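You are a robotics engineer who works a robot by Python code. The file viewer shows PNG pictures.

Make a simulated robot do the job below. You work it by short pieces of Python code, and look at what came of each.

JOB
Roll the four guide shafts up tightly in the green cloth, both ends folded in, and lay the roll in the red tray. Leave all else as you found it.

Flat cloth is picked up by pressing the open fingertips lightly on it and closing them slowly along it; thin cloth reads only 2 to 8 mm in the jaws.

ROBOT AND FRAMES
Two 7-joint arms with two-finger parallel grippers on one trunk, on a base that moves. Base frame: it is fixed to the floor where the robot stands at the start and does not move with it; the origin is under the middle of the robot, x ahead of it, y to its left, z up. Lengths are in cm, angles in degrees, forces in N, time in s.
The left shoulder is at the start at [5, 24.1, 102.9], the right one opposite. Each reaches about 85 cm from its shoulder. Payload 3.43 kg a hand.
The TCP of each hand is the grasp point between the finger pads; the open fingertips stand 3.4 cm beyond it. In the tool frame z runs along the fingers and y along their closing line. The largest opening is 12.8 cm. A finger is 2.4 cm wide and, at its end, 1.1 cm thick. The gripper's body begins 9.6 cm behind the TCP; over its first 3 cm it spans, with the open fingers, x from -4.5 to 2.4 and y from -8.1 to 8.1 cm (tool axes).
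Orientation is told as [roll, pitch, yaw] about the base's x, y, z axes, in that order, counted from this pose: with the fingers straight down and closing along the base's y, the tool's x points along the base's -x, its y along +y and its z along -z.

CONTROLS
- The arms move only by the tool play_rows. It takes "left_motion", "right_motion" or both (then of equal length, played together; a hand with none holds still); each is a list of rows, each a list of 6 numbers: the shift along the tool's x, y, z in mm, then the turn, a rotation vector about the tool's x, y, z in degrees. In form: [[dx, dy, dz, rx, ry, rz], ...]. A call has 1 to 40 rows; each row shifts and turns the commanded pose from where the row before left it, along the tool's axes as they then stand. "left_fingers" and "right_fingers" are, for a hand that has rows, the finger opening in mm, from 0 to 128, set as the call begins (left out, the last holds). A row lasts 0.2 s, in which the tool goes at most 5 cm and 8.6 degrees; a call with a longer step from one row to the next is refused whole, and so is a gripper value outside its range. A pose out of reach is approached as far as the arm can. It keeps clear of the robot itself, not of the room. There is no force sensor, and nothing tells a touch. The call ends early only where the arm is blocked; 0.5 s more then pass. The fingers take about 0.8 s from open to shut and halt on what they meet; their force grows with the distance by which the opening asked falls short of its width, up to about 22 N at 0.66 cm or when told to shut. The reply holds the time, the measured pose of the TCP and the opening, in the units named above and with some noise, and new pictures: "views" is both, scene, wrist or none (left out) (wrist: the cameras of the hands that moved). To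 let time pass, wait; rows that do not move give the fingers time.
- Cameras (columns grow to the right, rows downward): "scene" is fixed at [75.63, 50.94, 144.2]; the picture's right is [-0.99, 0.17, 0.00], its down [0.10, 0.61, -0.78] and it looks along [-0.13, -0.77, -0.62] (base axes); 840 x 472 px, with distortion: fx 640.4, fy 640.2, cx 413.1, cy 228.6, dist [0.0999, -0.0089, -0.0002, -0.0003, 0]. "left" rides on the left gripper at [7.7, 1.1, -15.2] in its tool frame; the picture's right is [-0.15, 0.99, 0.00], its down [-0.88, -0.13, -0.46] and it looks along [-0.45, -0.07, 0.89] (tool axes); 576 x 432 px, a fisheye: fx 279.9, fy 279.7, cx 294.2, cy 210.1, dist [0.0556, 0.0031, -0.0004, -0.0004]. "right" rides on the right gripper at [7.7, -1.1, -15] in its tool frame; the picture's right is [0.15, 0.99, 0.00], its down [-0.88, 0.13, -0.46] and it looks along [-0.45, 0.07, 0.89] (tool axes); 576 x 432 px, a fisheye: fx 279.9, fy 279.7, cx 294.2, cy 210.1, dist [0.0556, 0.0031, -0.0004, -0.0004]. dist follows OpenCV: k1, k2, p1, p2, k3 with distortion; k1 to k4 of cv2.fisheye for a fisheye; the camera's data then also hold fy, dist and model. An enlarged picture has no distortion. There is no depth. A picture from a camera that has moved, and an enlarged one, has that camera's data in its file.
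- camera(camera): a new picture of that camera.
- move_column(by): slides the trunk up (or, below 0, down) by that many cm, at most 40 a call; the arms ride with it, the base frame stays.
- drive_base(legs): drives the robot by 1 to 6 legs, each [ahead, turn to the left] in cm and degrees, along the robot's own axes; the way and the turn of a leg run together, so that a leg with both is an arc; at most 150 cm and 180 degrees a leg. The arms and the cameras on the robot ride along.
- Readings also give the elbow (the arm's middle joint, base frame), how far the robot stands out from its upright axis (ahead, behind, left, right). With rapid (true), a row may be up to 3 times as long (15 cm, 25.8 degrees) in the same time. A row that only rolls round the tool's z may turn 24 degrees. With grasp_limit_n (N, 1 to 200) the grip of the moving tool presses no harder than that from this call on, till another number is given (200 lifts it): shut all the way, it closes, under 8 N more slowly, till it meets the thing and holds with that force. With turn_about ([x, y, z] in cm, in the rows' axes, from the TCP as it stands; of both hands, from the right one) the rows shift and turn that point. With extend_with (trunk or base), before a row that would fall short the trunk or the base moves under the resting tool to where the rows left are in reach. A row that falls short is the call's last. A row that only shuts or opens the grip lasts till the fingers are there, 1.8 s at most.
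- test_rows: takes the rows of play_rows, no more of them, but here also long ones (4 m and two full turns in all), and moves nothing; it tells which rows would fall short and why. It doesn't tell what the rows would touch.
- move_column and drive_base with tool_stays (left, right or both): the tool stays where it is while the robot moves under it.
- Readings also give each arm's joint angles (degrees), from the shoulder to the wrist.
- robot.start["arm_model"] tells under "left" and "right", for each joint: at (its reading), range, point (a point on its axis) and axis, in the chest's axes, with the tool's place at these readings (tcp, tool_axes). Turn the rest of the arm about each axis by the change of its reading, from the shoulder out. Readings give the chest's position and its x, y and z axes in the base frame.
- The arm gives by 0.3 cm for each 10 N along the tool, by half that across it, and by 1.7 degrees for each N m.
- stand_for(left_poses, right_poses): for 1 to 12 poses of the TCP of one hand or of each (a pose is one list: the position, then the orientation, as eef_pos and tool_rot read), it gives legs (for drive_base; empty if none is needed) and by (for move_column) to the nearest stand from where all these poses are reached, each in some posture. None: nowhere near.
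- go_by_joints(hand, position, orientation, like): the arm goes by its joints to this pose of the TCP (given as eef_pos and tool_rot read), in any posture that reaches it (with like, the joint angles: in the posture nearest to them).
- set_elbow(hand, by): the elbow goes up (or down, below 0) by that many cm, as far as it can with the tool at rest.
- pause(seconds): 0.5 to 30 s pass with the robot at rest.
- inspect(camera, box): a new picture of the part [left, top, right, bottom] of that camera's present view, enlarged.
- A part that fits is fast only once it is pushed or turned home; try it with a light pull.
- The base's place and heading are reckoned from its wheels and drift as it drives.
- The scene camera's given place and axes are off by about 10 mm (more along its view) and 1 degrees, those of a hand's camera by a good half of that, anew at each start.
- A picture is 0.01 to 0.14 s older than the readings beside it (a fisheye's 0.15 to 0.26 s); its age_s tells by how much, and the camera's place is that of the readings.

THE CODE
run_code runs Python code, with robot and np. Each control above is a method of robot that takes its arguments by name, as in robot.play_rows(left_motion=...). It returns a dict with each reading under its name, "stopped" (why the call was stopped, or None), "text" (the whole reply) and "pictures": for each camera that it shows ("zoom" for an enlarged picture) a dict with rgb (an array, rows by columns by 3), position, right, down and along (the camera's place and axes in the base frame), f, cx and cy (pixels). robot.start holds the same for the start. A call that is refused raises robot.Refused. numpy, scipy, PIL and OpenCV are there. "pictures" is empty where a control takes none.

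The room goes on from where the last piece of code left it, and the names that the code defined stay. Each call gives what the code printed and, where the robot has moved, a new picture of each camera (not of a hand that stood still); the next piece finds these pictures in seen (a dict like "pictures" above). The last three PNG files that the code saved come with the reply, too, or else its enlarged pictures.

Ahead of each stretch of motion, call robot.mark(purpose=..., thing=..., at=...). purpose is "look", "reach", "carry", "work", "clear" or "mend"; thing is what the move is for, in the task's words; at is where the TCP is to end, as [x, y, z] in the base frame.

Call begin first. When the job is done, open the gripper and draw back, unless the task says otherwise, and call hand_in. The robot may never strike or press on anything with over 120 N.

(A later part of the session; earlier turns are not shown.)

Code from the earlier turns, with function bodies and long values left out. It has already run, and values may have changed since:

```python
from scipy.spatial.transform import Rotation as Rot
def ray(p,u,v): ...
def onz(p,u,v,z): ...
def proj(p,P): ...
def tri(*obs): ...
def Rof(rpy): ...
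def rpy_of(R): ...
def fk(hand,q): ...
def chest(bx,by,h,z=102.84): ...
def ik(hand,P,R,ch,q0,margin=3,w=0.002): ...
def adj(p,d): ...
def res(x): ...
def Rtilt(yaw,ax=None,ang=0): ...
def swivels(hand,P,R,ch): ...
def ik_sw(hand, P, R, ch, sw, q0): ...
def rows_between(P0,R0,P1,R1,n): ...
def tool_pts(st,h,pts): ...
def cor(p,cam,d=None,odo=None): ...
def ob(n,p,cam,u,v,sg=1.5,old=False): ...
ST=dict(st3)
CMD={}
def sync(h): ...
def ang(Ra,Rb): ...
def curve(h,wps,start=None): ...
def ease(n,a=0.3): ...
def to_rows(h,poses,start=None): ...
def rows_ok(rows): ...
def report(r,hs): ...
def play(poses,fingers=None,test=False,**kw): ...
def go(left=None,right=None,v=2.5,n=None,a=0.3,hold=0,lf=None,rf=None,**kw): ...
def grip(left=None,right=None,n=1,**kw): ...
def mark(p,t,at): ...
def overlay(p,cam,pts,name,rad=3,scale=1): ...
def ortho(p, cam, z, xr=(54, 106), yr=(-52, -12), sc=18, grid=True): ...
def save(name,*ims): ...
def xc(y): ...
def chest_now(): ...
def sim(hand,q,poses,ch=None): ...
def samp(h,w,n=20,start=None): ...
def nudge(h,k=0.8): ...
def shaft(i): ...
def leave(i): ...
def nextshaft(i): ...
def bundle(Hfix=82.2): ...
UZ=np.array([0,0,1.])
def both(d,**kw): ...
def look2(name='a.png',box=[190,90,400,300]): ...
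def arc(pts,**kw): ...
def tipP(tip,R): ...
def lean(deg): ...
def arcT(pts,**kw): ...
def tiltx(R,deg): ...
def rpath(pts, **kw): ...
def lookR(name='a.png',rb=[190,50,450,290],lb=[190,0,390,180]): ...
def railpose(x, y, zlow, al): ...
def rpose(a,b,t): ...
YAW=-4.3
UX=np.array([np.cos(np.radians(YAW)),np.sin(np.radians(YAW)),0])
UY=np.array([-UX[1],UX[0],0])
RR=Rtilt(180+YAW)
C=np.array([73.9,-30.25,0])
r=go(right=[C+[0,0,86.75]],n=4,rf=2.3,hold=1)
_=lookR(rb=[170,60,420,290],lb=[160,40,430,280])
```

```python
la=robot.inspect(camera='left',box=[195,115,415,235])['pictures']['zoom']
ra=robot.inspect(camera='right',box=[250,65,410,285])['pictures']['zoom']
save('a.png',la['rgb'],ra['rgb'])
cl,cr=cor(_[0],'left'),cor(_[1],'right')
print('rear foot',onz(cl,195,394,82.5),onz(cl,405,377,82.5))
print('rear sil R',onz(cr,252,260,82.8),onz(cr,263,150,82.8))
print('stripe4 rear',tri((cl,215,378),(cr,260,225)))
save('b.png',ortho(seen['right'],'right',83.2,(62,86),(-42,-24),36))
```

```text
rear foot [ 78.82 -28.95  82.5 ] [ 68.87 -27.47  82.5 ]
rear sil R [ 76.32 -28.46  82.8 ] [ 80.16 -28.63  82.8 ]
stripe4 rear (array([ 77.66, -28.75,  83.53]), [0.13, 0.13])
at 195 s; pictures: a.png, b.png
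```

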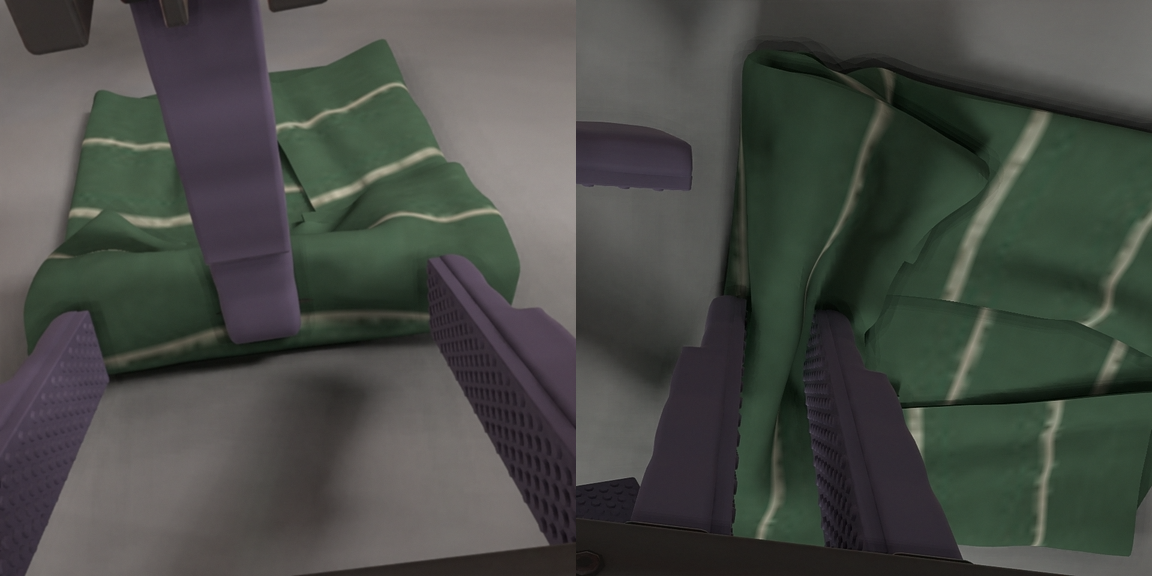

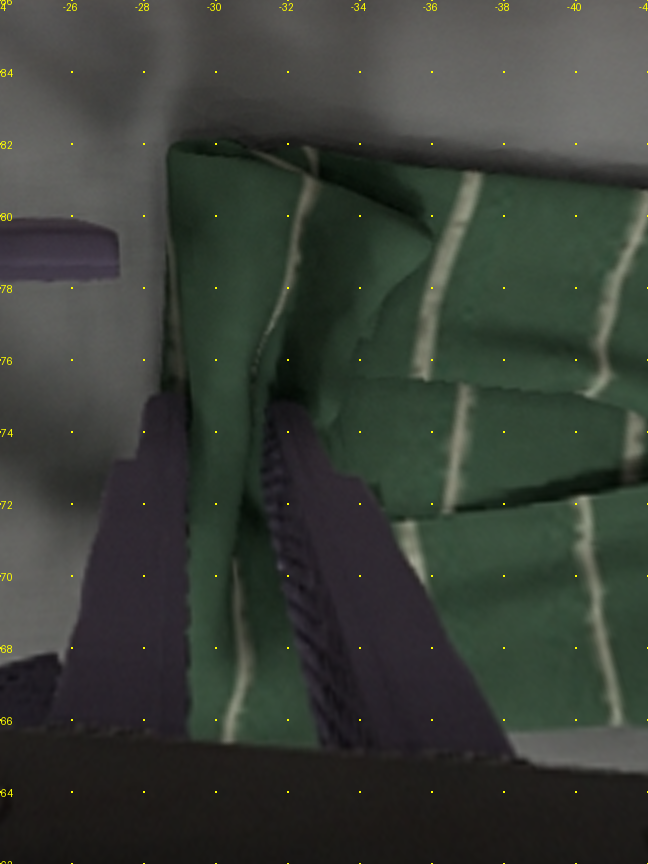

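```python
C=np.array([73.9,-30.2,0])
r=go(right=[C+[0,0,86.55]],n=2,rf=3.2)
r=go(right=[C+[0,0,85.75]],n=4,rf=4.2)
_=lookR(rb=[220,60,430,290],lb=[180,80,430,250])
```

```text
right pos [73.88, -30.23, 86.77] err [-0.02 -0.03  0.22] rot [0.0, 0.0, 175.6] aerr 0.1 w 3.2 elb [49.49, -46.78, 115.69] q [101.4, 21.2, -109.5, 74.9, -75.5, 78.4, 41.7]
  t 196.1 chest [23.63, -6.17, 110.77] stopped None
right pos [73.88, -30.3, 85.7] err [-0.02 -0.1  -0.05] rot [0.0, 0.0, 175.6] aerr 0.1 w 4.22 elb [49.48, -46.43, 115.36] q [100.5, 21.3, -109.9, 75.2, -76.2, 77.4, 42.0]
  t 197.2 chest [23.65, -6.18, 110.77] stopped None
at 197 s; pictures: scene, right, a.png
```

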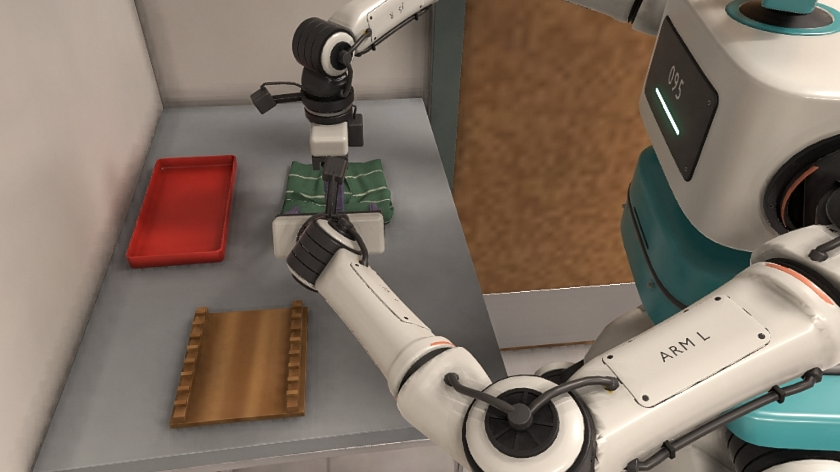

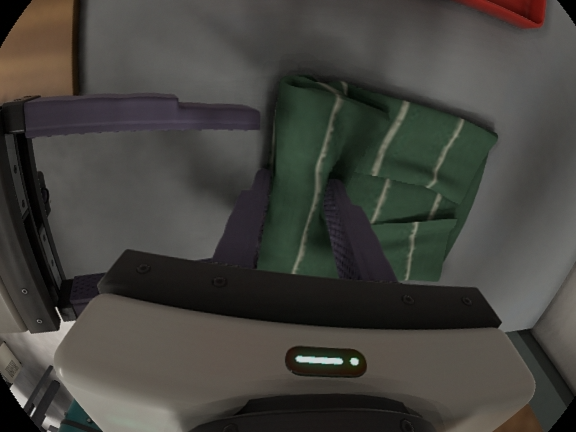

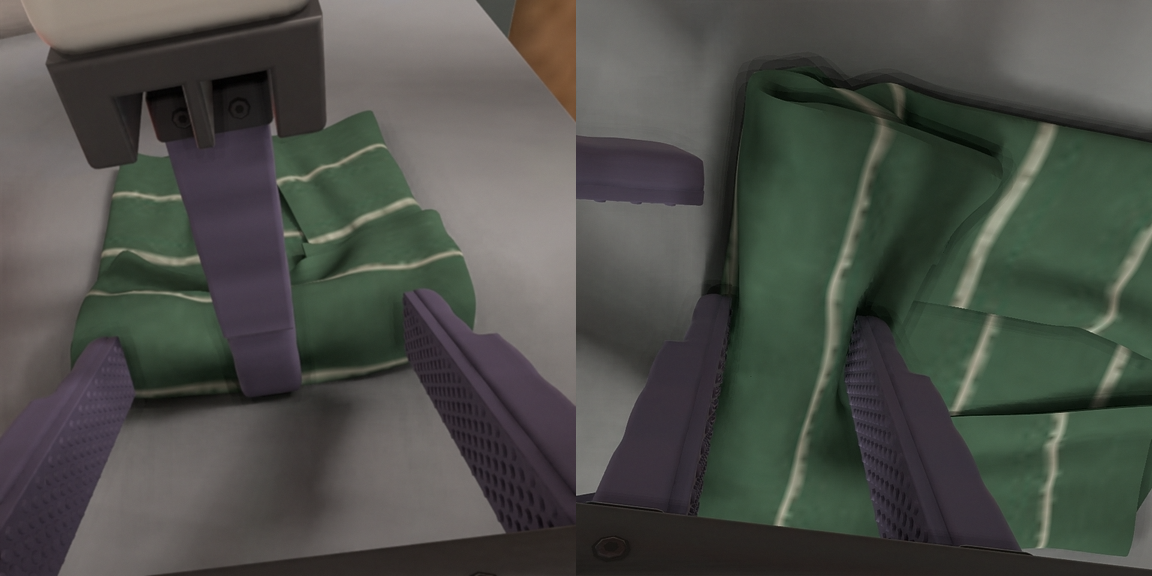

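```python
r=grip(right=2.0,n=3)
def tpose(y,z,t,x=None):
    x=73.9+(y+30.2)*np.tan(np.radians(-YAW)) if x is None else x
    R=tiltx(RR,t); return (tipP([x,y,z],R),R)
if 3.4<r['right_width']<4.0:
    r=go(right=[tpose(-30.6,83.05,14)],n=6,hold=1)
_=lookR(rb=[220,60,430,290],lb=[180,80,430,250])
```

```text
right pos [73.73, -30.25, 85.9] err [-0.17 -0.05  0.15] rot [0.0, 0.1, 175.7] aerr 0.1 w 3.7 elb [49.48, -46.43, 115.36] q [100.6, 21.3, -109.9, 75.2, -76.2, 77.4, 42.1]
  t 198.4 chest [23.65, -6.18, 110.77] stopped None
right pos [73.85, -31.57, 86.26] err [ 0.04 -0.15 -0.09] rot [-14.2, -0.2, 175.8] aerr 0.3 w 2.53 elb [46.85, -50.67, 113.56] q [96.6, 30.2, -104.0, 74.9, -69.4, 73.6, 31.9]
  t 200.0 chest [23.66, -6.2, 110.77] stopped None
at 200 s; pictures: scene, right, a.png
```

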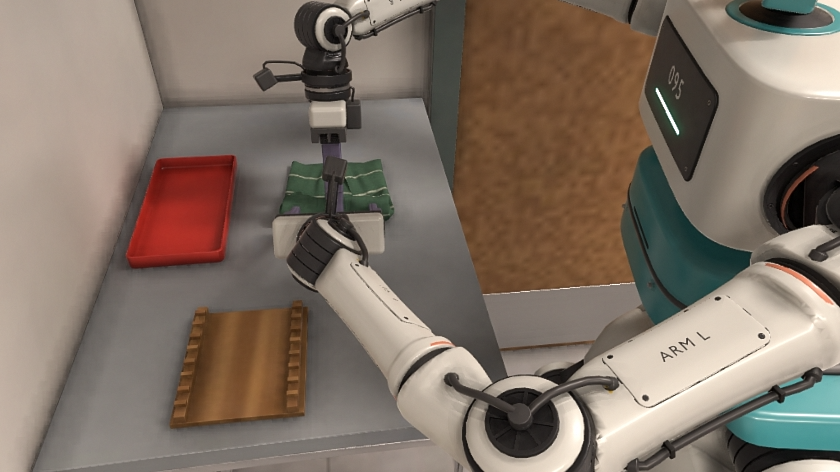

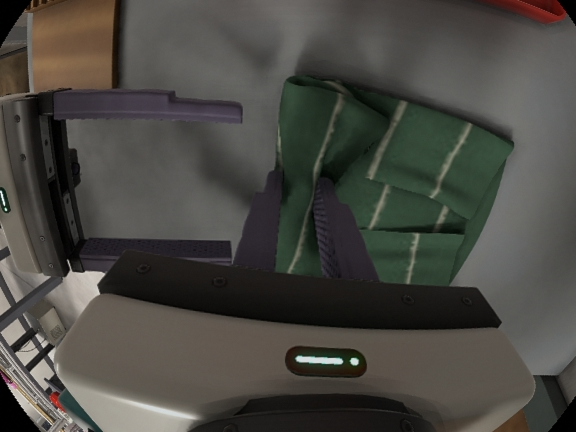

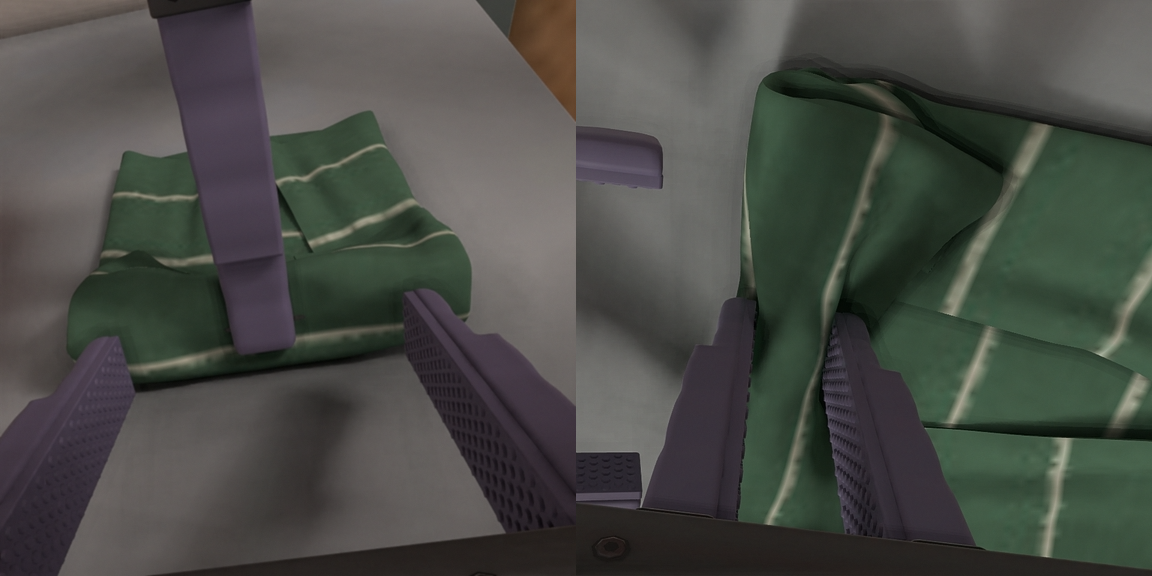

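```python
cl,cr=cor(_[0],'left'),cor(_[1],'right')
print('rear foot',onz(cl,150,384,82.5),onz(cl,400,359,82.5))
r=grip(right=0,n=2,grasp_limit_n=4)
r=go(right=[tpose(-30.7,82.3,-2)],n=7,hold=1)
_=lookR(rb=[220,60,430,290],lb=[180,80,430,250])
```

```text
rear foot [ 79.06 -29.13  82.5 ] [ 68.64 -27.83  82.5 ]
right pos [73.86, -31.53, 86.26] err [ 0.05 -0.11 -0.09] rot [-14.0, -0.3, 175.8] aerr 0.3 w 2.55 elb [46.96, -50.29, 113.39] q [96.7, 30.1, -104.0, 74.9, -69.5, 73.7, 32.0]
  t 200.9 chest [23.66, -6.18, 110.77] stopped None
right pos [73.8, -30.58, 85.93] err [-0.07  0.    0.23] rot [2.0, 0.0, 175.8] aerr 0.1 w 2.64 elb [49.57, -46.2, 116.02] q [101.1, 20.2, -111.1, 74.7, -76.5, 77.9, 42.4]
  t 202.8 chest [23.59, -6.17, 110.97] stopped None
at 204 s; pictures: scene, right, a.png
```

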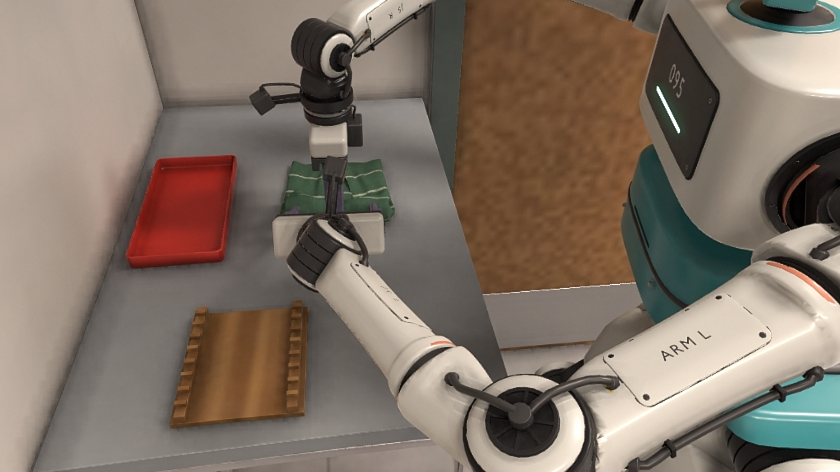

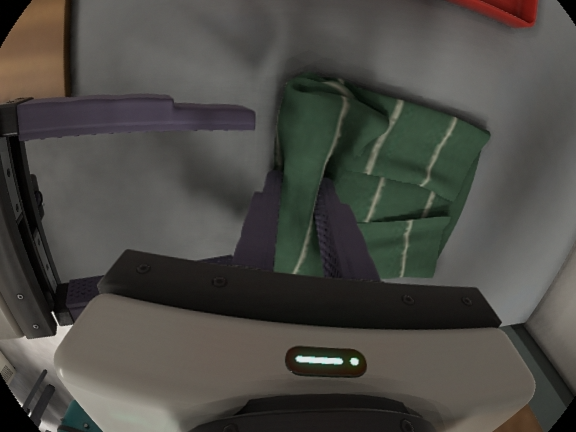

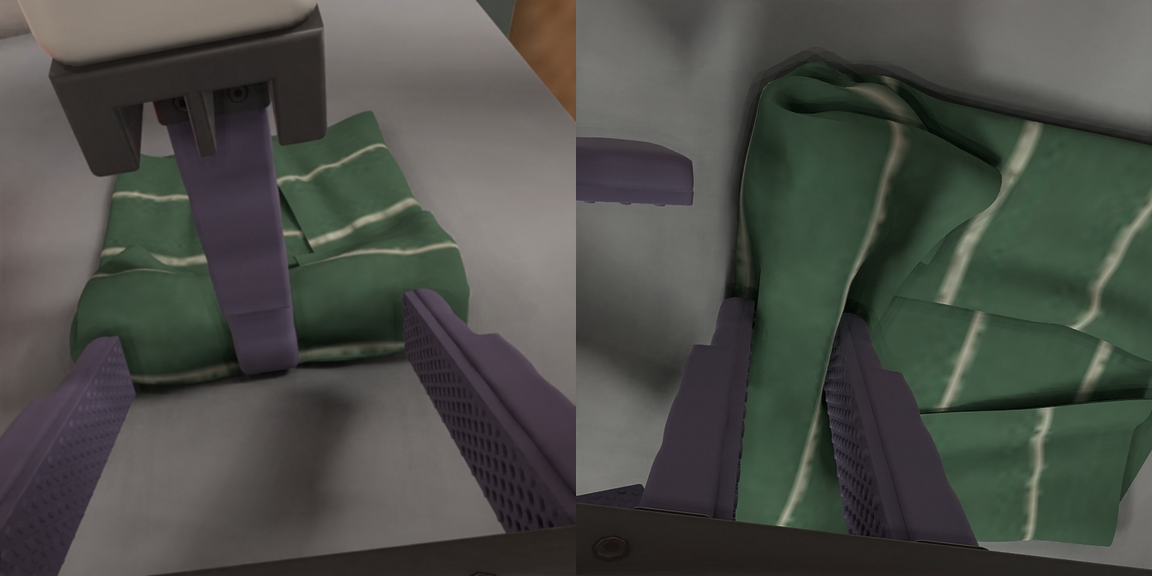

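```python
RL=Rtilt(YAW)
def axis_pt(y,z,dx=0): return np.array([73.85+(y+30.6)*np.tan(np.radians(-YAW)),y,z])+dx*UX
def hold_pose(R0,y,z,t,depth,dx=0,back=0,side=0):
    # pack centre (y,z); fingertips 'depth' beyond it; 'back' along the tool; 'side' toward the upper finger
    R=tiltx(R0,t); n=Rot.from_rotvec(np.radians(t)*UX).as_matrix()@UY*(1 if t>0 else -1)
    return (axis_pt(y,z,dx)+(depth-3.4-back)*R[:,2]+side*n,R)
YH,ZH=-27.3,85.15
wr=[hold_pose(RR,-30.5,84.1,10,0.9),hold_pose(RR,-29.3,84.9,32,0.9),hold_pose(RR,YH,ZH,50,0.9)]
DX=-3.4
wl=[(tipP([73,-20.5,88.5],tiltx(Rtilt(YAW+60),-52)),tiltx(Rtilt(YAW+60),-52)),hold_pose(RL,YH,ZH,-40,1.05,DX,back=7,side=0.4)]
wl2=[hold_pose(RL,YH,ZH,-40,1.05,DX,side=0.3)]
def seq(h,lists,ns):
    out=[];st=CMD[h]
    for w,n in zip(lists,ns):
        out+=samp(h,w,n,start=st) if w else [st]*n; st=out[-1]
    return out
wr3=[hold_pose(RR,YH,ZH,50,0.9,back=10)]
wl4=[hold_pose(RL,YH,84.6,-20,1.05,DX),hold_pose(RL,YH,83.7,8,1.05,DX)]
for DX in (-3.0,-3.4,-4.0):
    wl[1]=hold_pose(RL,YH,ZH,-40,1.05,DX,back=7,side=0.4); wl2=[hold_pose(RL,YH,ZH,-40,1.05,DX,side=0.3)]; wl4=[hold_pose(RL,YH,84.6,-20,1.05,DX),hold_pose(RL,YH,83.7,8,1.05,DX)]
    print(DX); t=play({'left':seq('left',[wl,wl2,None,wl4],[12,6,4,8]),'right':seq('right',[wr,None,wr3,None],[12,6,4,8])},test=True)
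q,E=sim('left',ST['left_joint angles'],seq('left',[wl,wl2],[12,6])); print(q,E[-1])
q,E=sim('right',ST['right_joint angles'],seq('right',[wr,wr3],[12,6])); print(q,E[-1],E[:,1].min())
```

```text
-3.0
left hand would fall short: row 30 (row 30: the arm would meet the robot's body; short by 0.2 cm and 3.0 degrees; no clear posture reaches the last pose from here; it does with the base 10.0 cm ahead and 0.0 to the left; it does with the tool turned by [-11.0, -10.0, -1.0] degrees about the base axes; with extend_with the robot looks for a place from which the rows are in reach)
-3.4
left hand would fall short: row 30 (row 30: the arm would meet the robot's body; short by 0.2 cm and 3.0 degrees; no clear posture reaches the last pose from here; it does with the base 10.0 cm ahead and 0.0 to the left; it does with the tool turned by [-11.0, -10.0, -1.0] degrees about the base axes; with extend_with the robot looks for a place from which the rows are in reach)
-4.0
every row is in reach
[  81.2    21.08  -88.53   88.71  -86.66   49.51 -108.07] [ 64.53  18.65 106.49]
[ 85.73  42.99 -87.23  60.74 -42.83  82.05   4.56] [ 41.98 -55.36 109.3 ] -55.35602782992575
at 204 s; pictures: scene
```

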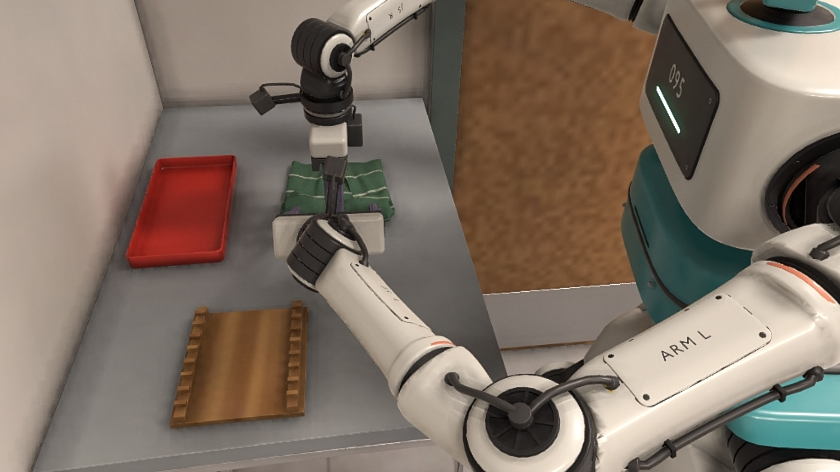

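```python
DX=-3.0
wl[1]=hold_pose(RL,YH,ZH,-40,1.05,DX,back=7,side=0.4)
mark('work','guide shafts in the green cloth',wr[-1][0])
r=grip(right=0,n=2,grasp_limit_n=200)
if 2.2<r['right_width']<2.9:
    r=go(left=wl,right=wr,n=18,lf=5.0)
_=lookR(rb=[200,50,430,290],lb=[170,60,420,290])
```

```text
right pos [73.91, -30.65, 85.98] err [ 0.04 -0.07  0.28] rot [1.9, 0.0, 175.8] aerr 0.1 w 2.59 elb [49.46, -45.94, 115.43] q [101.1, 20.4, -111.1, 74.8, -76.5, 77.8, 42.3]
  t 205.1 chest [23.6, -6.16, 110.96] stopped None
left pos [71.35, -21.35, 92.46] err [-0.18  0.04 -0.11] rot [-40.0, 0.3, -4.2] aerr 0.3 w 5.0 elb [64.27, 23.18, 109.27] q [86.0, 28.7, -85.4, 93.5, -79.9, 54.7, -110.6]
right pos [74.01, -29.27, 86.83] err [ 0.06 -0.06  0.07] rot [-49.8, 0.2, 175.4] aerr 0.4 w 2.53 elb [43.74, -53.77, 106.04] q [79.2, 38.6, -88.2, 68.0, -46.2, 68.7, 7.8]
  t 209.2 chest [23.64, -6.2, 110.97] stopped None
at 209 s; pictures: scene, right, left, a.png
```

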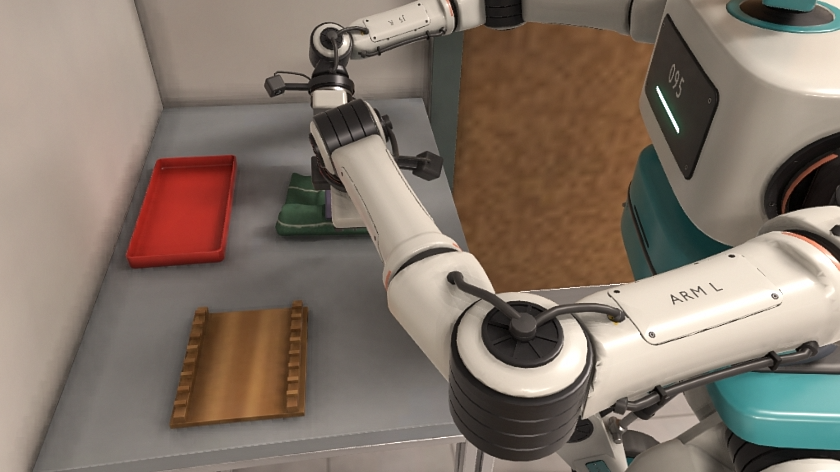

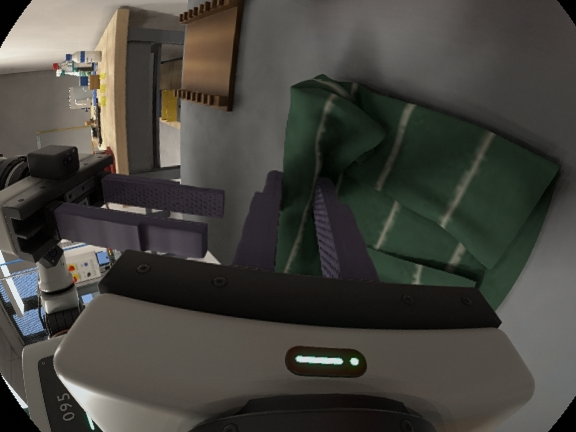

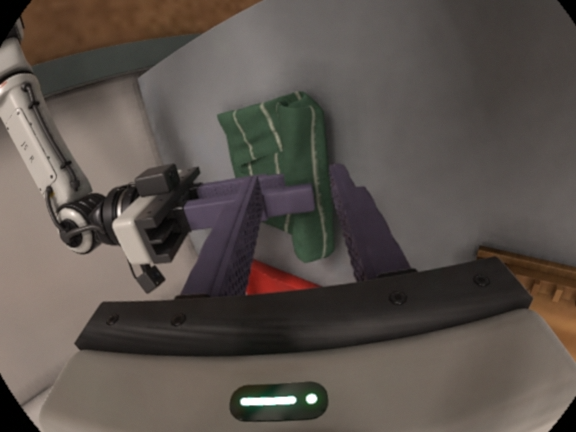

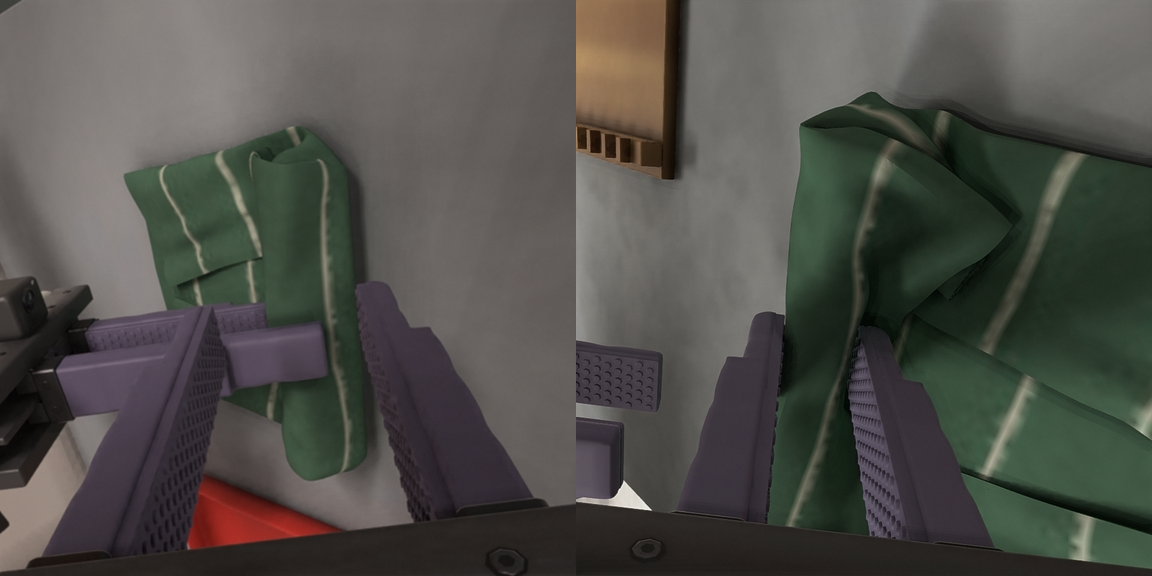

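```python
la=robot.inspect(camera='left',box=[255,80,355,200])['pictures']['zoom']
zz=robot.inspect(camera='scene',box=[260,170,380,250])['pictures']['zoom']
def circ(dx,offs,t=50,y=YH,z=ZH):
    Rm=Rot.from_rotvec(np.radians(t)*UX).as_matrix(); out=[]
    for a,b in offs:
        c=axis_pt(y,z,dx)+Rm@(a*UY+b*UZ)
        out+=[c+0.6*(np.cos(k)*UY+np.sin(k)*UZ) for k in np.linspace(0,2*np.pi,14)[:-1]]
    return np.array(out)
sq=[(.6,.6),(.6,-.6),(-.6,.6),(-.6,-.6)]
overlay(la,'left',np.vstack([circ(-7.5,sq),circ(-3,sq)]),'a.png',rad=1); overlay(zz,'scene',circ(7.5,sq),'b.png',rad=1)
```

```text
at 209 s; pictures: a.png, b.png
```

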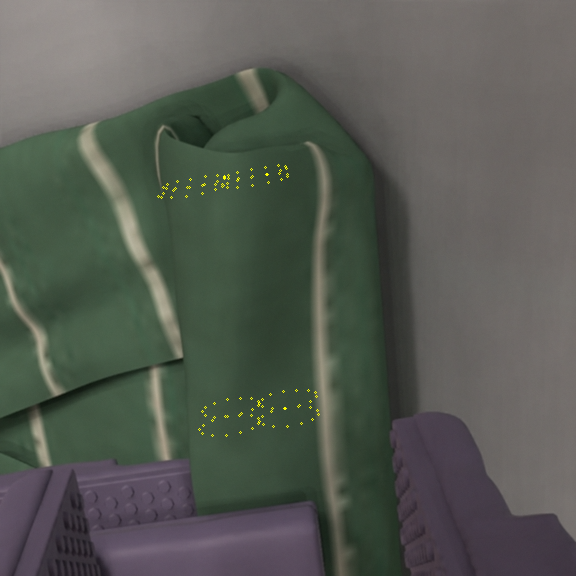

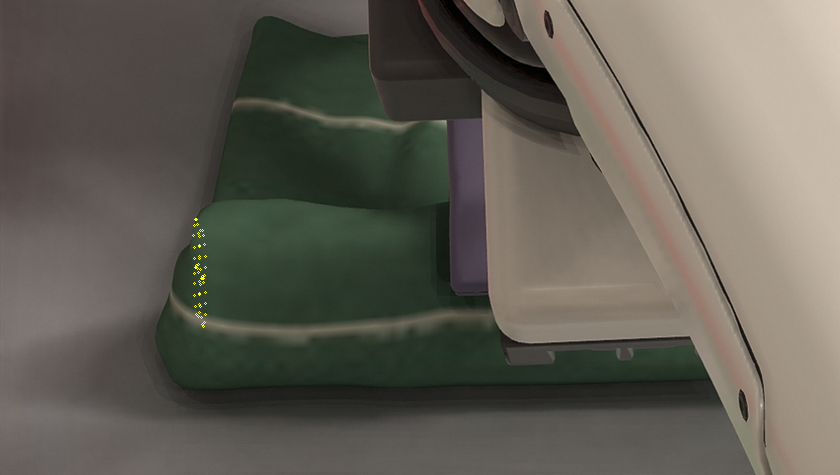

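```python
nudge('left',0.6)
wl=[hold_pose(RL,YH+3.0,ZH,-40,1.05,DX,back=3,side=1.65),hold_pose(RL,YH+2.4,ZH+0.1,-40,1.05,DX,side=1.65),hold_pose(RL,YH+1.2,ZH+0.05,-40,1.05,DX,side=1.65),hold_pose(RL,YH,ZH+0.05,-40,1.05,DX,side=1.65)]
mark('reach','guide shafts in the green cloth',wl[-1][0])
t=go(left=wl,n=12,test=True)
if 'every row' in t['text']:
    r=go(left=wl,n=12,lf=7.5)
    _=lookR(rb=[180,50,430,290],lb=[170,40,420,290])
```

```text
every row is in reach
left pos [71.14, -26.74, 88.04] err [ 0.01  0.09 -0.02] rot [-40.0, -0.1, -4.4] aerr 0.1 w 7.5 elb [64.64, 17.43, 107.04] q [82.2, 19.0, -88.0, 85.3, -85.0, 50.4, -109.4]
  t 211.9 chest [23.63, -6.19, 110.97] stopped None
at 212 s; pictures: scene, left, a.png
```

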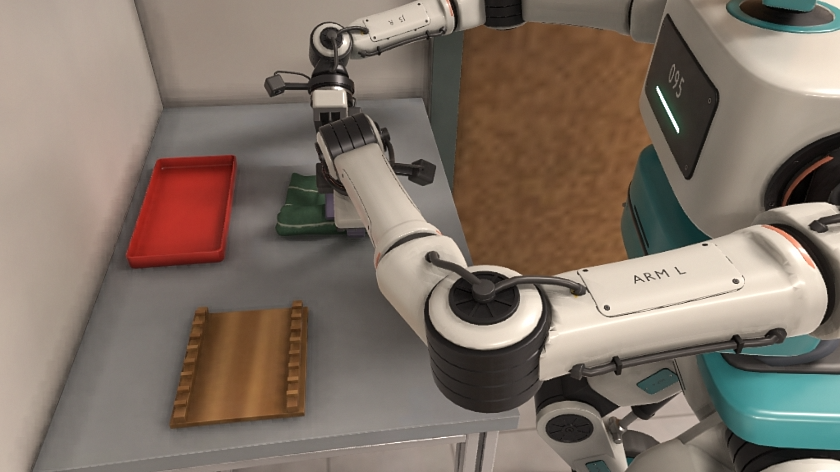

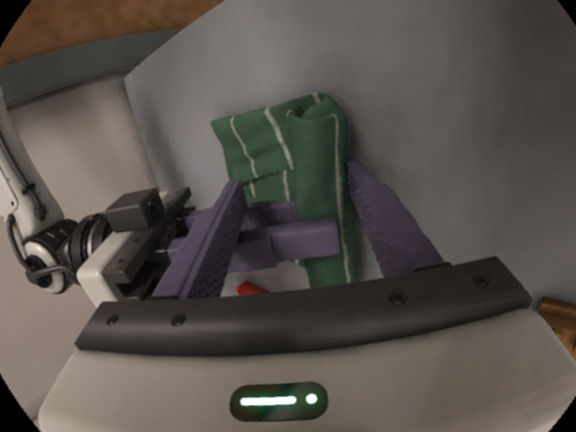

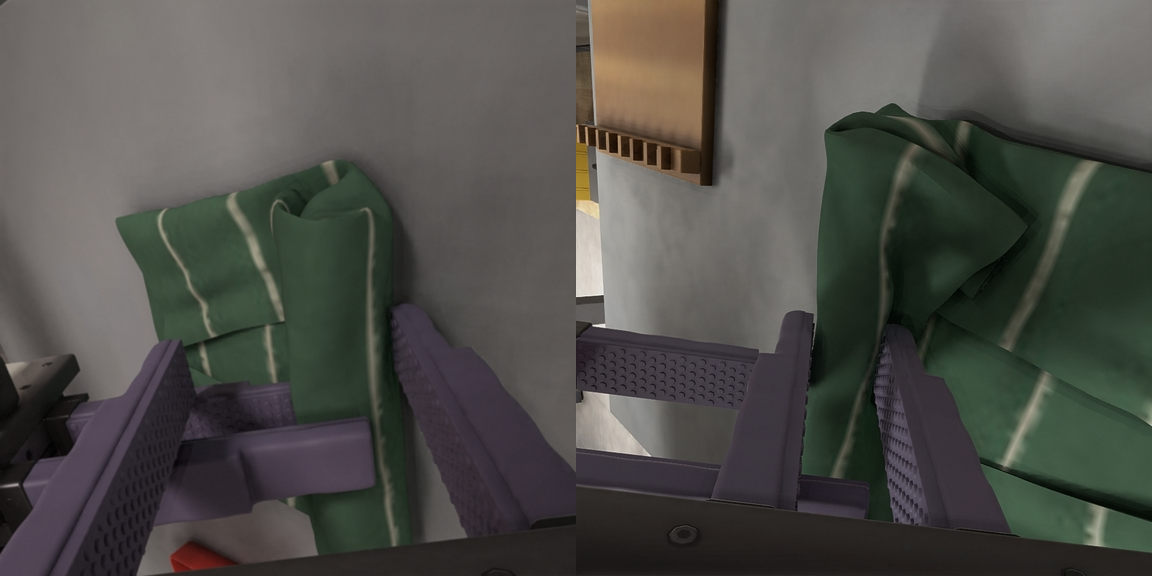

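```python
mark('work','guide shafts in the green cloth',hold_pose(RL,YH,ZH,-40,1.05,DX)[0])
r=go(left=[hold_pose(RL,YH,ZH+0.05,-40,1.05,DX,side=0.6)],n=3,lf=4.8)
r=go(left=[hold_pose(RL,YH,ZH,-40,1.05,DX,side=0.0)],n=3,lf=3.3)
r=grip(left=0,n=4,grasp_limit_n=7)
_=lookR(rb=[180,50,430,290],lb=[200,60,420,290])
```

```text
left pos [71.28, -26.03, 87.31] err [ 0.09 -0.   -0.08] rot [-39.9, 0.0, -4.1] aerr 0.2 w 4.87 elb [64.58, 18.22, 106.65] q [81.5, 20.2, -88.2, 86.1, -85.2, 50.1, -110.0]
  t 214.0 chest [23.64, -6.2, 110.97] stopped None
left pos [71.36, -25.48, 86.98] err [0.14 0.09 0.03] rot [-39.7, 0.0, -4.0] aerr 0.4 w 3.9 elb [64.66, 18.61, 106.58] q [81.2, 20.9, -88.4, 86.6, -85.3, 50.0, -110.2]
  t 215.5 chest [23.64, -6.2, 110.97] stopped None
left pos [71.35, -25.48, 86.94] err [ 0.13  0.09 -0.01] rot [-40.0, -0.2, -4.3] aerr 0.2 w 3.93 elb [64.66, 18.61, 106.58] q [81.0, 21.0, -88.4, 86.7, -85.5, 49.7, -110.4]
  t 216.8 chest [23.64, -6.19, 110.97] stopped None
at 218 s; pictures: scene, right, left, a.png
```

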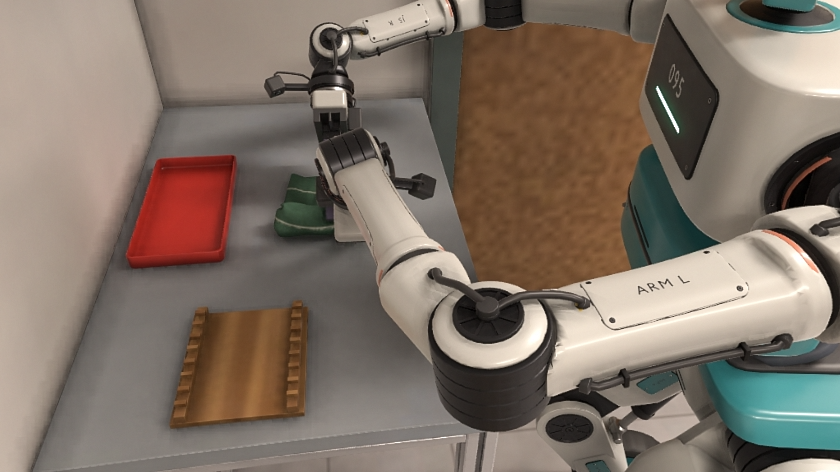

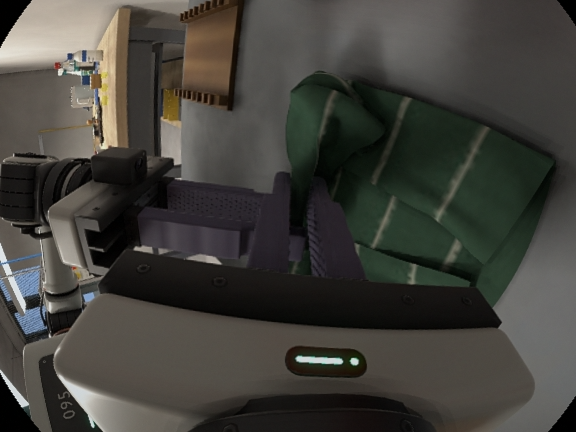

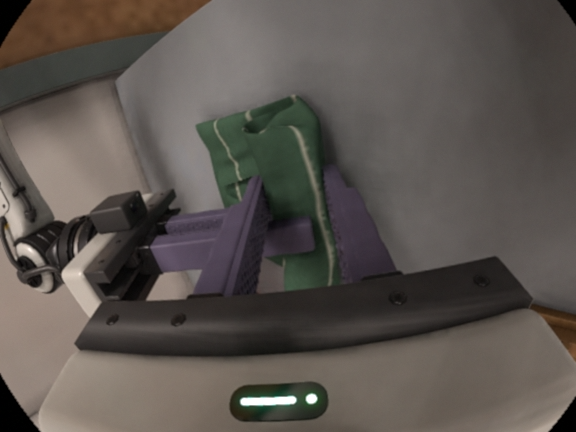

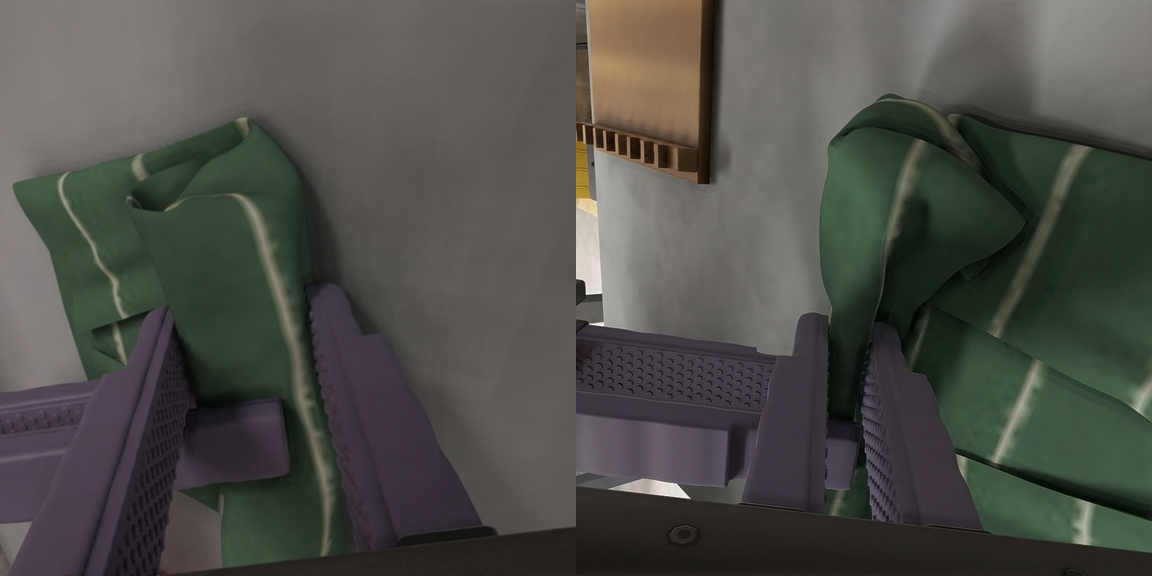

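```python
print(ST['right_width'],ST['right_eef_pos'],ST['right_tool_rot'],CMD['right'][0])
la=robot.inspect(camera='left',box=[225,85,365,295])['pictures']['zoom']
ra=robot.inspect(camera='right',box=[255,60,405,290])['pictures']['zoom']
zz=robot.inspect(camera='scene',box=[260,170,380,250])['pictures']['zoom']
save('a.png',la['rgb'],ra['rgb']); overlay(zz,'scene',circ(7.5,sq),'b.png',rad=1)
```

```text
1.41 [73.95, -29.39, 86.7] [-49.8, 0.0, 175.6] [ 73.95 -29.21  86.76]
at 218 s; pictures: a.png, b.png
```

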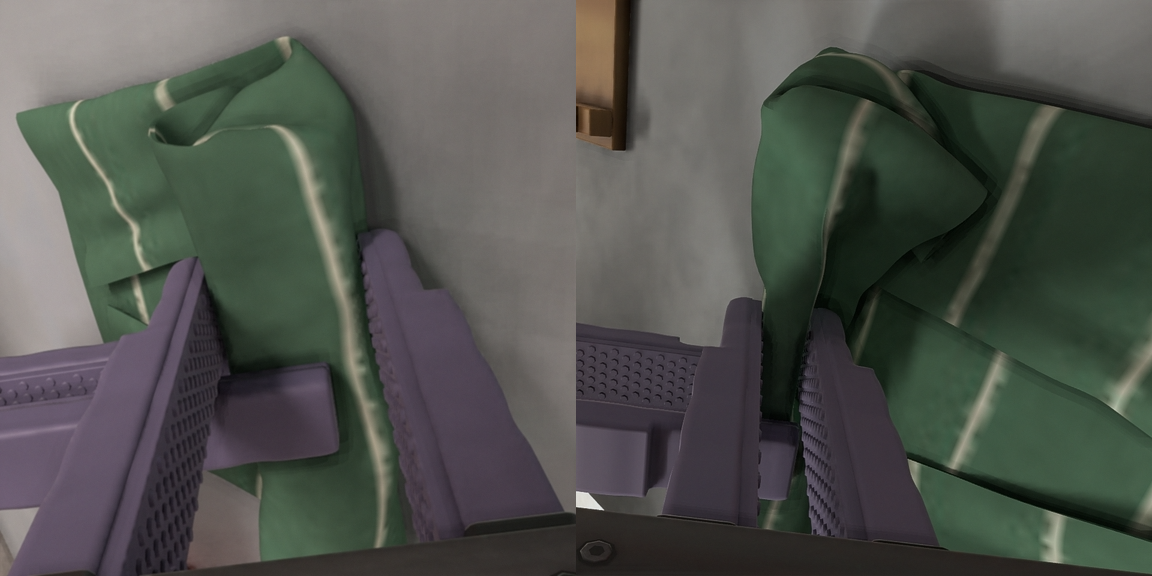

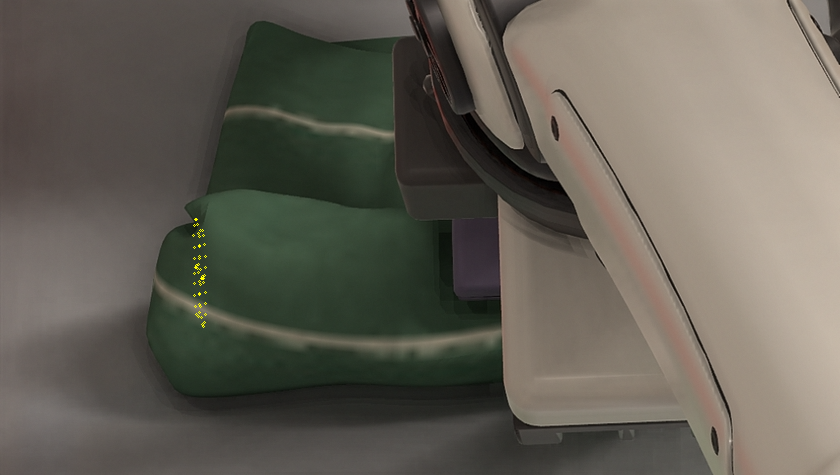

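```python
r=grip(left=2.0,n=2,grasp_limit_n=15)
mark('clear','guide shafts in the green cloth',hold_pose(RR,YH,ZH,50,0.9,back=9)[0])
r=go(right=[hold_pose(RR,YH,ZH,50,0.9,side=0.5)],n=2,rf=3.0,hold=1)
print('left width',r['left_width'])
r=go(right=[hold_pose(RR,YH,ZH,50,0.9,side=0.5,back=4),(tipP([73,-37.5,92],tiltx(RR,38)),tiltx(RR,38))],n=8)
print('left width',r['left_width'])
_=lookR(rb=[130,50,400,290],lb=[200,60,420,290])
zz=robot.inspect(camera='scene',box=[260,170,380,250])['pictures']['zoom']; save('b.png',zz['rgb'])
```

```text
left pos [71.38, -25.45, 86.98] err [0.16 0.12 0.03] rot [-39.7, 0.0, -4.0] aerr 0.4 w 3.9 elb [64.66, 18.61, 106.58] q [81.2, 21.0, -88.4, 86.7, -85.4, 49.9, -110.2]
  t 218.3 chest [23.64, -6.2, 110.97] stopped None
right pos [74.03, -28.98, 87.01] err [ 0.05 -0.09 -0.13] rot [-49.5, 0.0, 175.6] aerr 0.5 w 3.1 elb [43.51, -53.9, 106.46] q [79.7, 38.5, -88.3, 68.3, -46.6, 68.9, 8.6]
  t 219.9 chest [23.64, -6.2, 110.97] stopped None
left width 3.81
right pos [72.9, -39.65, 94.5] err [ 0.06 -0.06 -0.18] rot [-37.9, -0.1, 175.7] aerr 0.1 w 3.02 elb [41.74, -55.39, 112.48] q [93.4, 43.5, -91.5, 62.9, -50.8, 85.1, 9.6]
  t 222.2 chest [23.62, -6.17, 110.93] stopped None
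left width 2.04
at 222 s; pictures: scene, right, left, a.png, b.png
```

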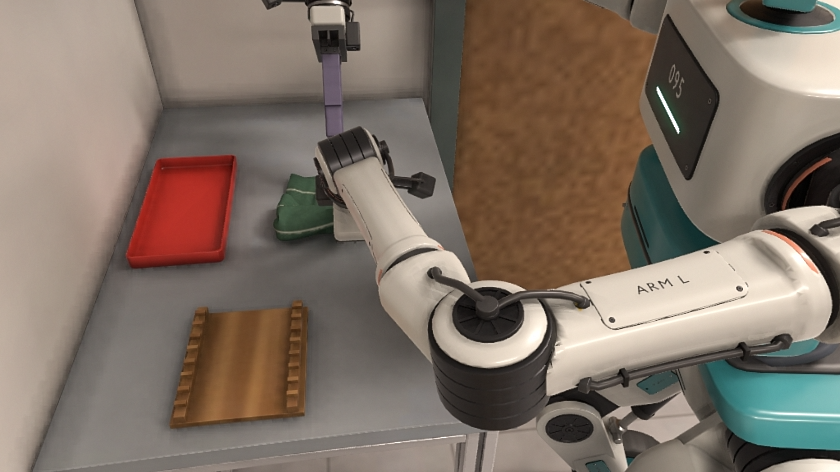

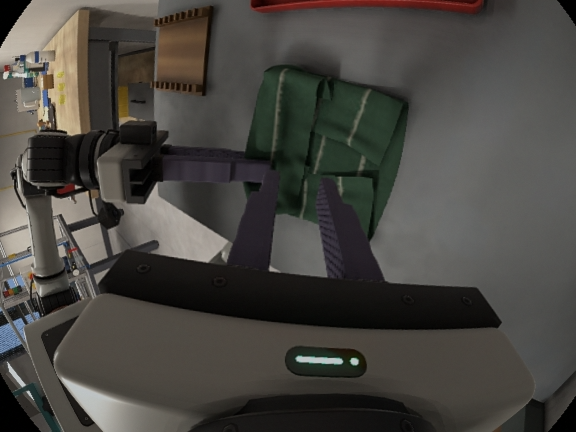

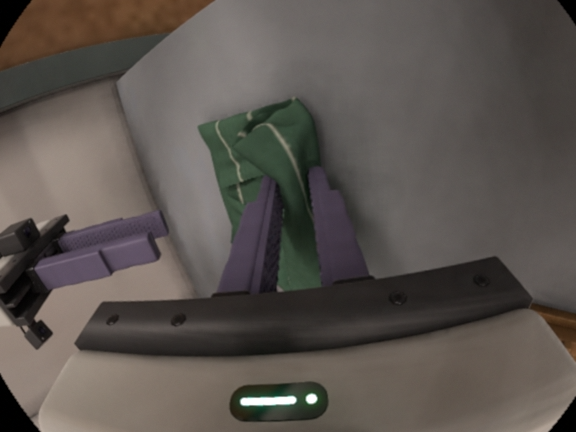

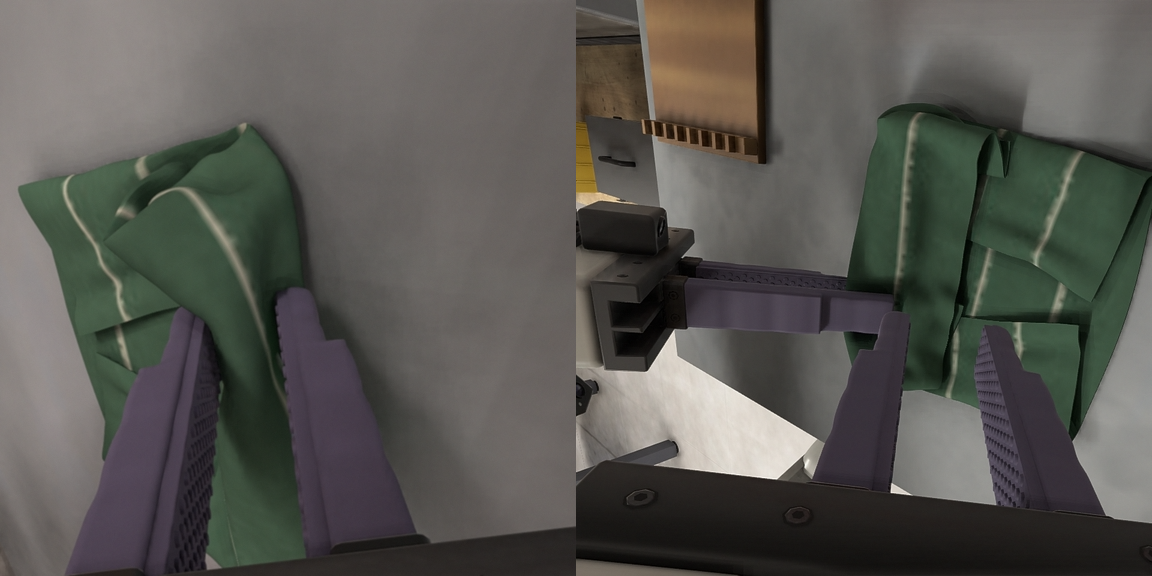

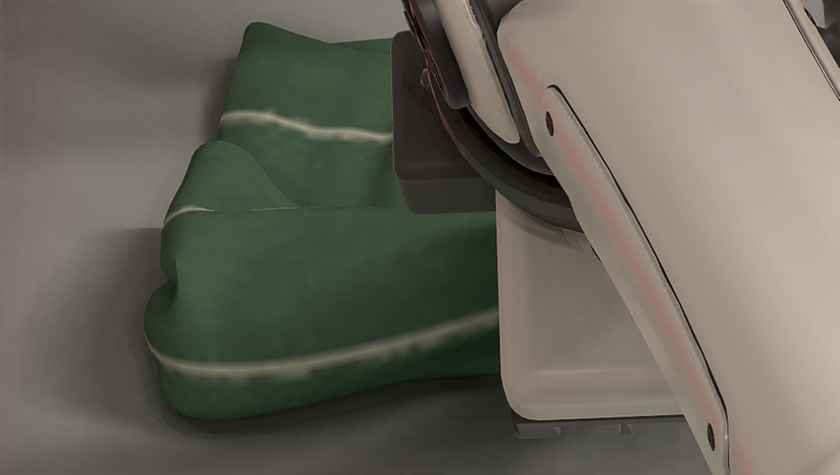

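```python
s=robot.camera(camera='scene'); l=robot.camera(camera='left'); r=robot.camera(camera='right')
print(s['text'])
from PIL import Image
Image.fromarray(s['pictures']['scene']['rgb']).save('s.png')
Image.fromarray(l['pictures']['left']['rgb']).save('l.png')
Image.fromarray(r['pictures']['right']['rgb']).save('r.png')
```

```text
taken
at 222 s; pictures: s.png, l.png, r.png
```

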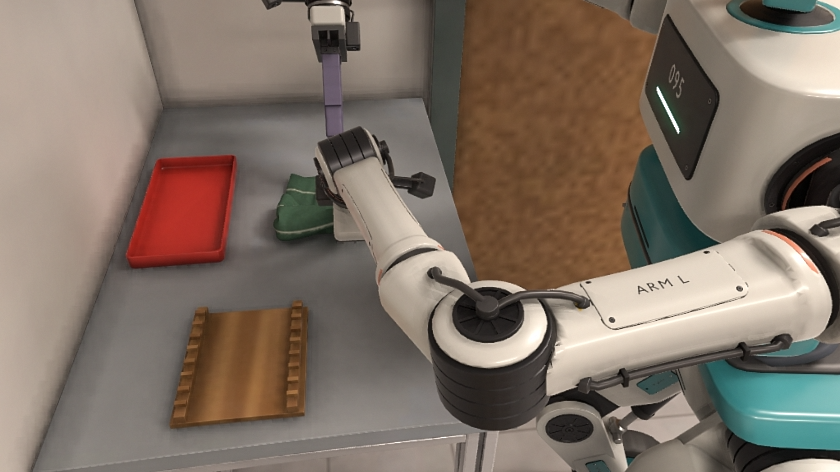

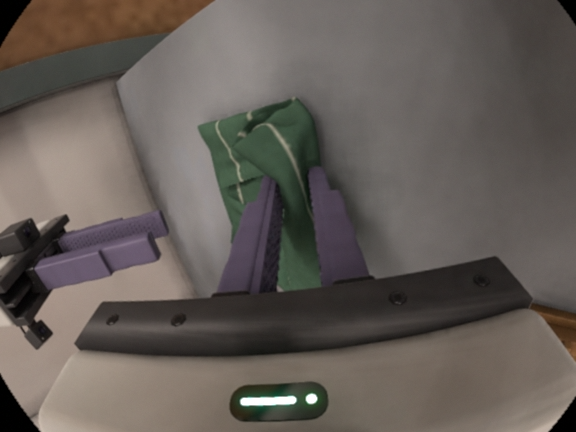

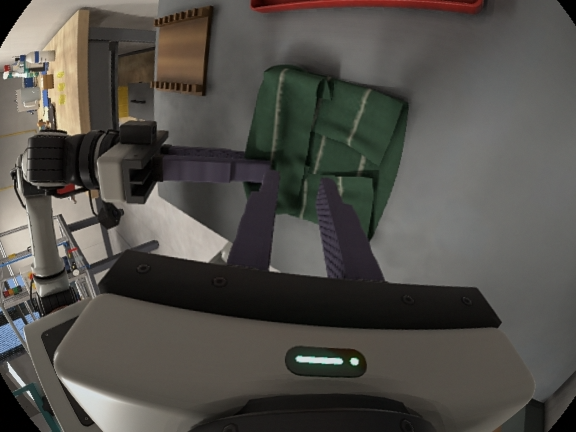

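```python
ra=robot.inspect(camera='right',box=[225,50,425,250])['pictures']['zoom']
la=robot.inspect(camera='left',box=[180,85,390,300])['pictures']['zoom']
sa=robot.inspect(camera='scene',box=[255,155,365,255])['pictures']['zoom']
save('a.png',ra['rgb']); save('b.png',la['rgb'],sa['rgb'])
save('c.png',ortho(ra,'right',82.5,xr=(62,87),yr=(-45,-19),sc=30),ortho(ra,'right',84,xr=(62,87),yr=(-45,-19),sc=30))
print(ra['rgb'].shape,la['rgb'].shape,sa['rgb'].shape, cor(ra,'right')['position'], cor(la,'left')['position'])
print(ST['text'])
```

```text
(576, 576, 3) (576, 576, 3) (475, 840, 3) [ 80.33 -49.04 108.61] [ 64.72 -14.27  97.73]
time_s: 222.2
left_eef_pos: [71.25, -25.45, 87.08]
left_tool_rot: [-40.0, 0.0, -4.5]
left_width: 2.04
left_joint angles: [81.1, 20.8, -88.2, 86.3, -84.9, 50.1, -111.0]
left_elbow: [64.58, 18.65, 106.17]
right_eef_pos: [72.9, -39.65, 94.5]
right_tool_rot: [-37.9, -0.1, 175.7]
right_width: 3.02
right_joint angles: [93.4, 43.5, -91.5, 62.9, -50.8, 85.1, 9.6]
right_elbow: [41.74, -55.39, 112.48]
right joints allow a turn about the tool's z of: [170.0, -180.0]
trunk travel left (down, up): [-28.0, 12.1]
robot x, y, heading: [23.59, -6.21, -13.0]
stands out: [67.1, 28.0, 39.2, 49.9]
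chest position: [23.62, -6.17, 110.93]
chest axes: [[0.9744, -0.2249, 0.0], [0.2249, 0.9744, -0.0002], [0.0001, 0.0002, 1.0]]
at 222 s; pictures: a.png, b.png, c.png
```

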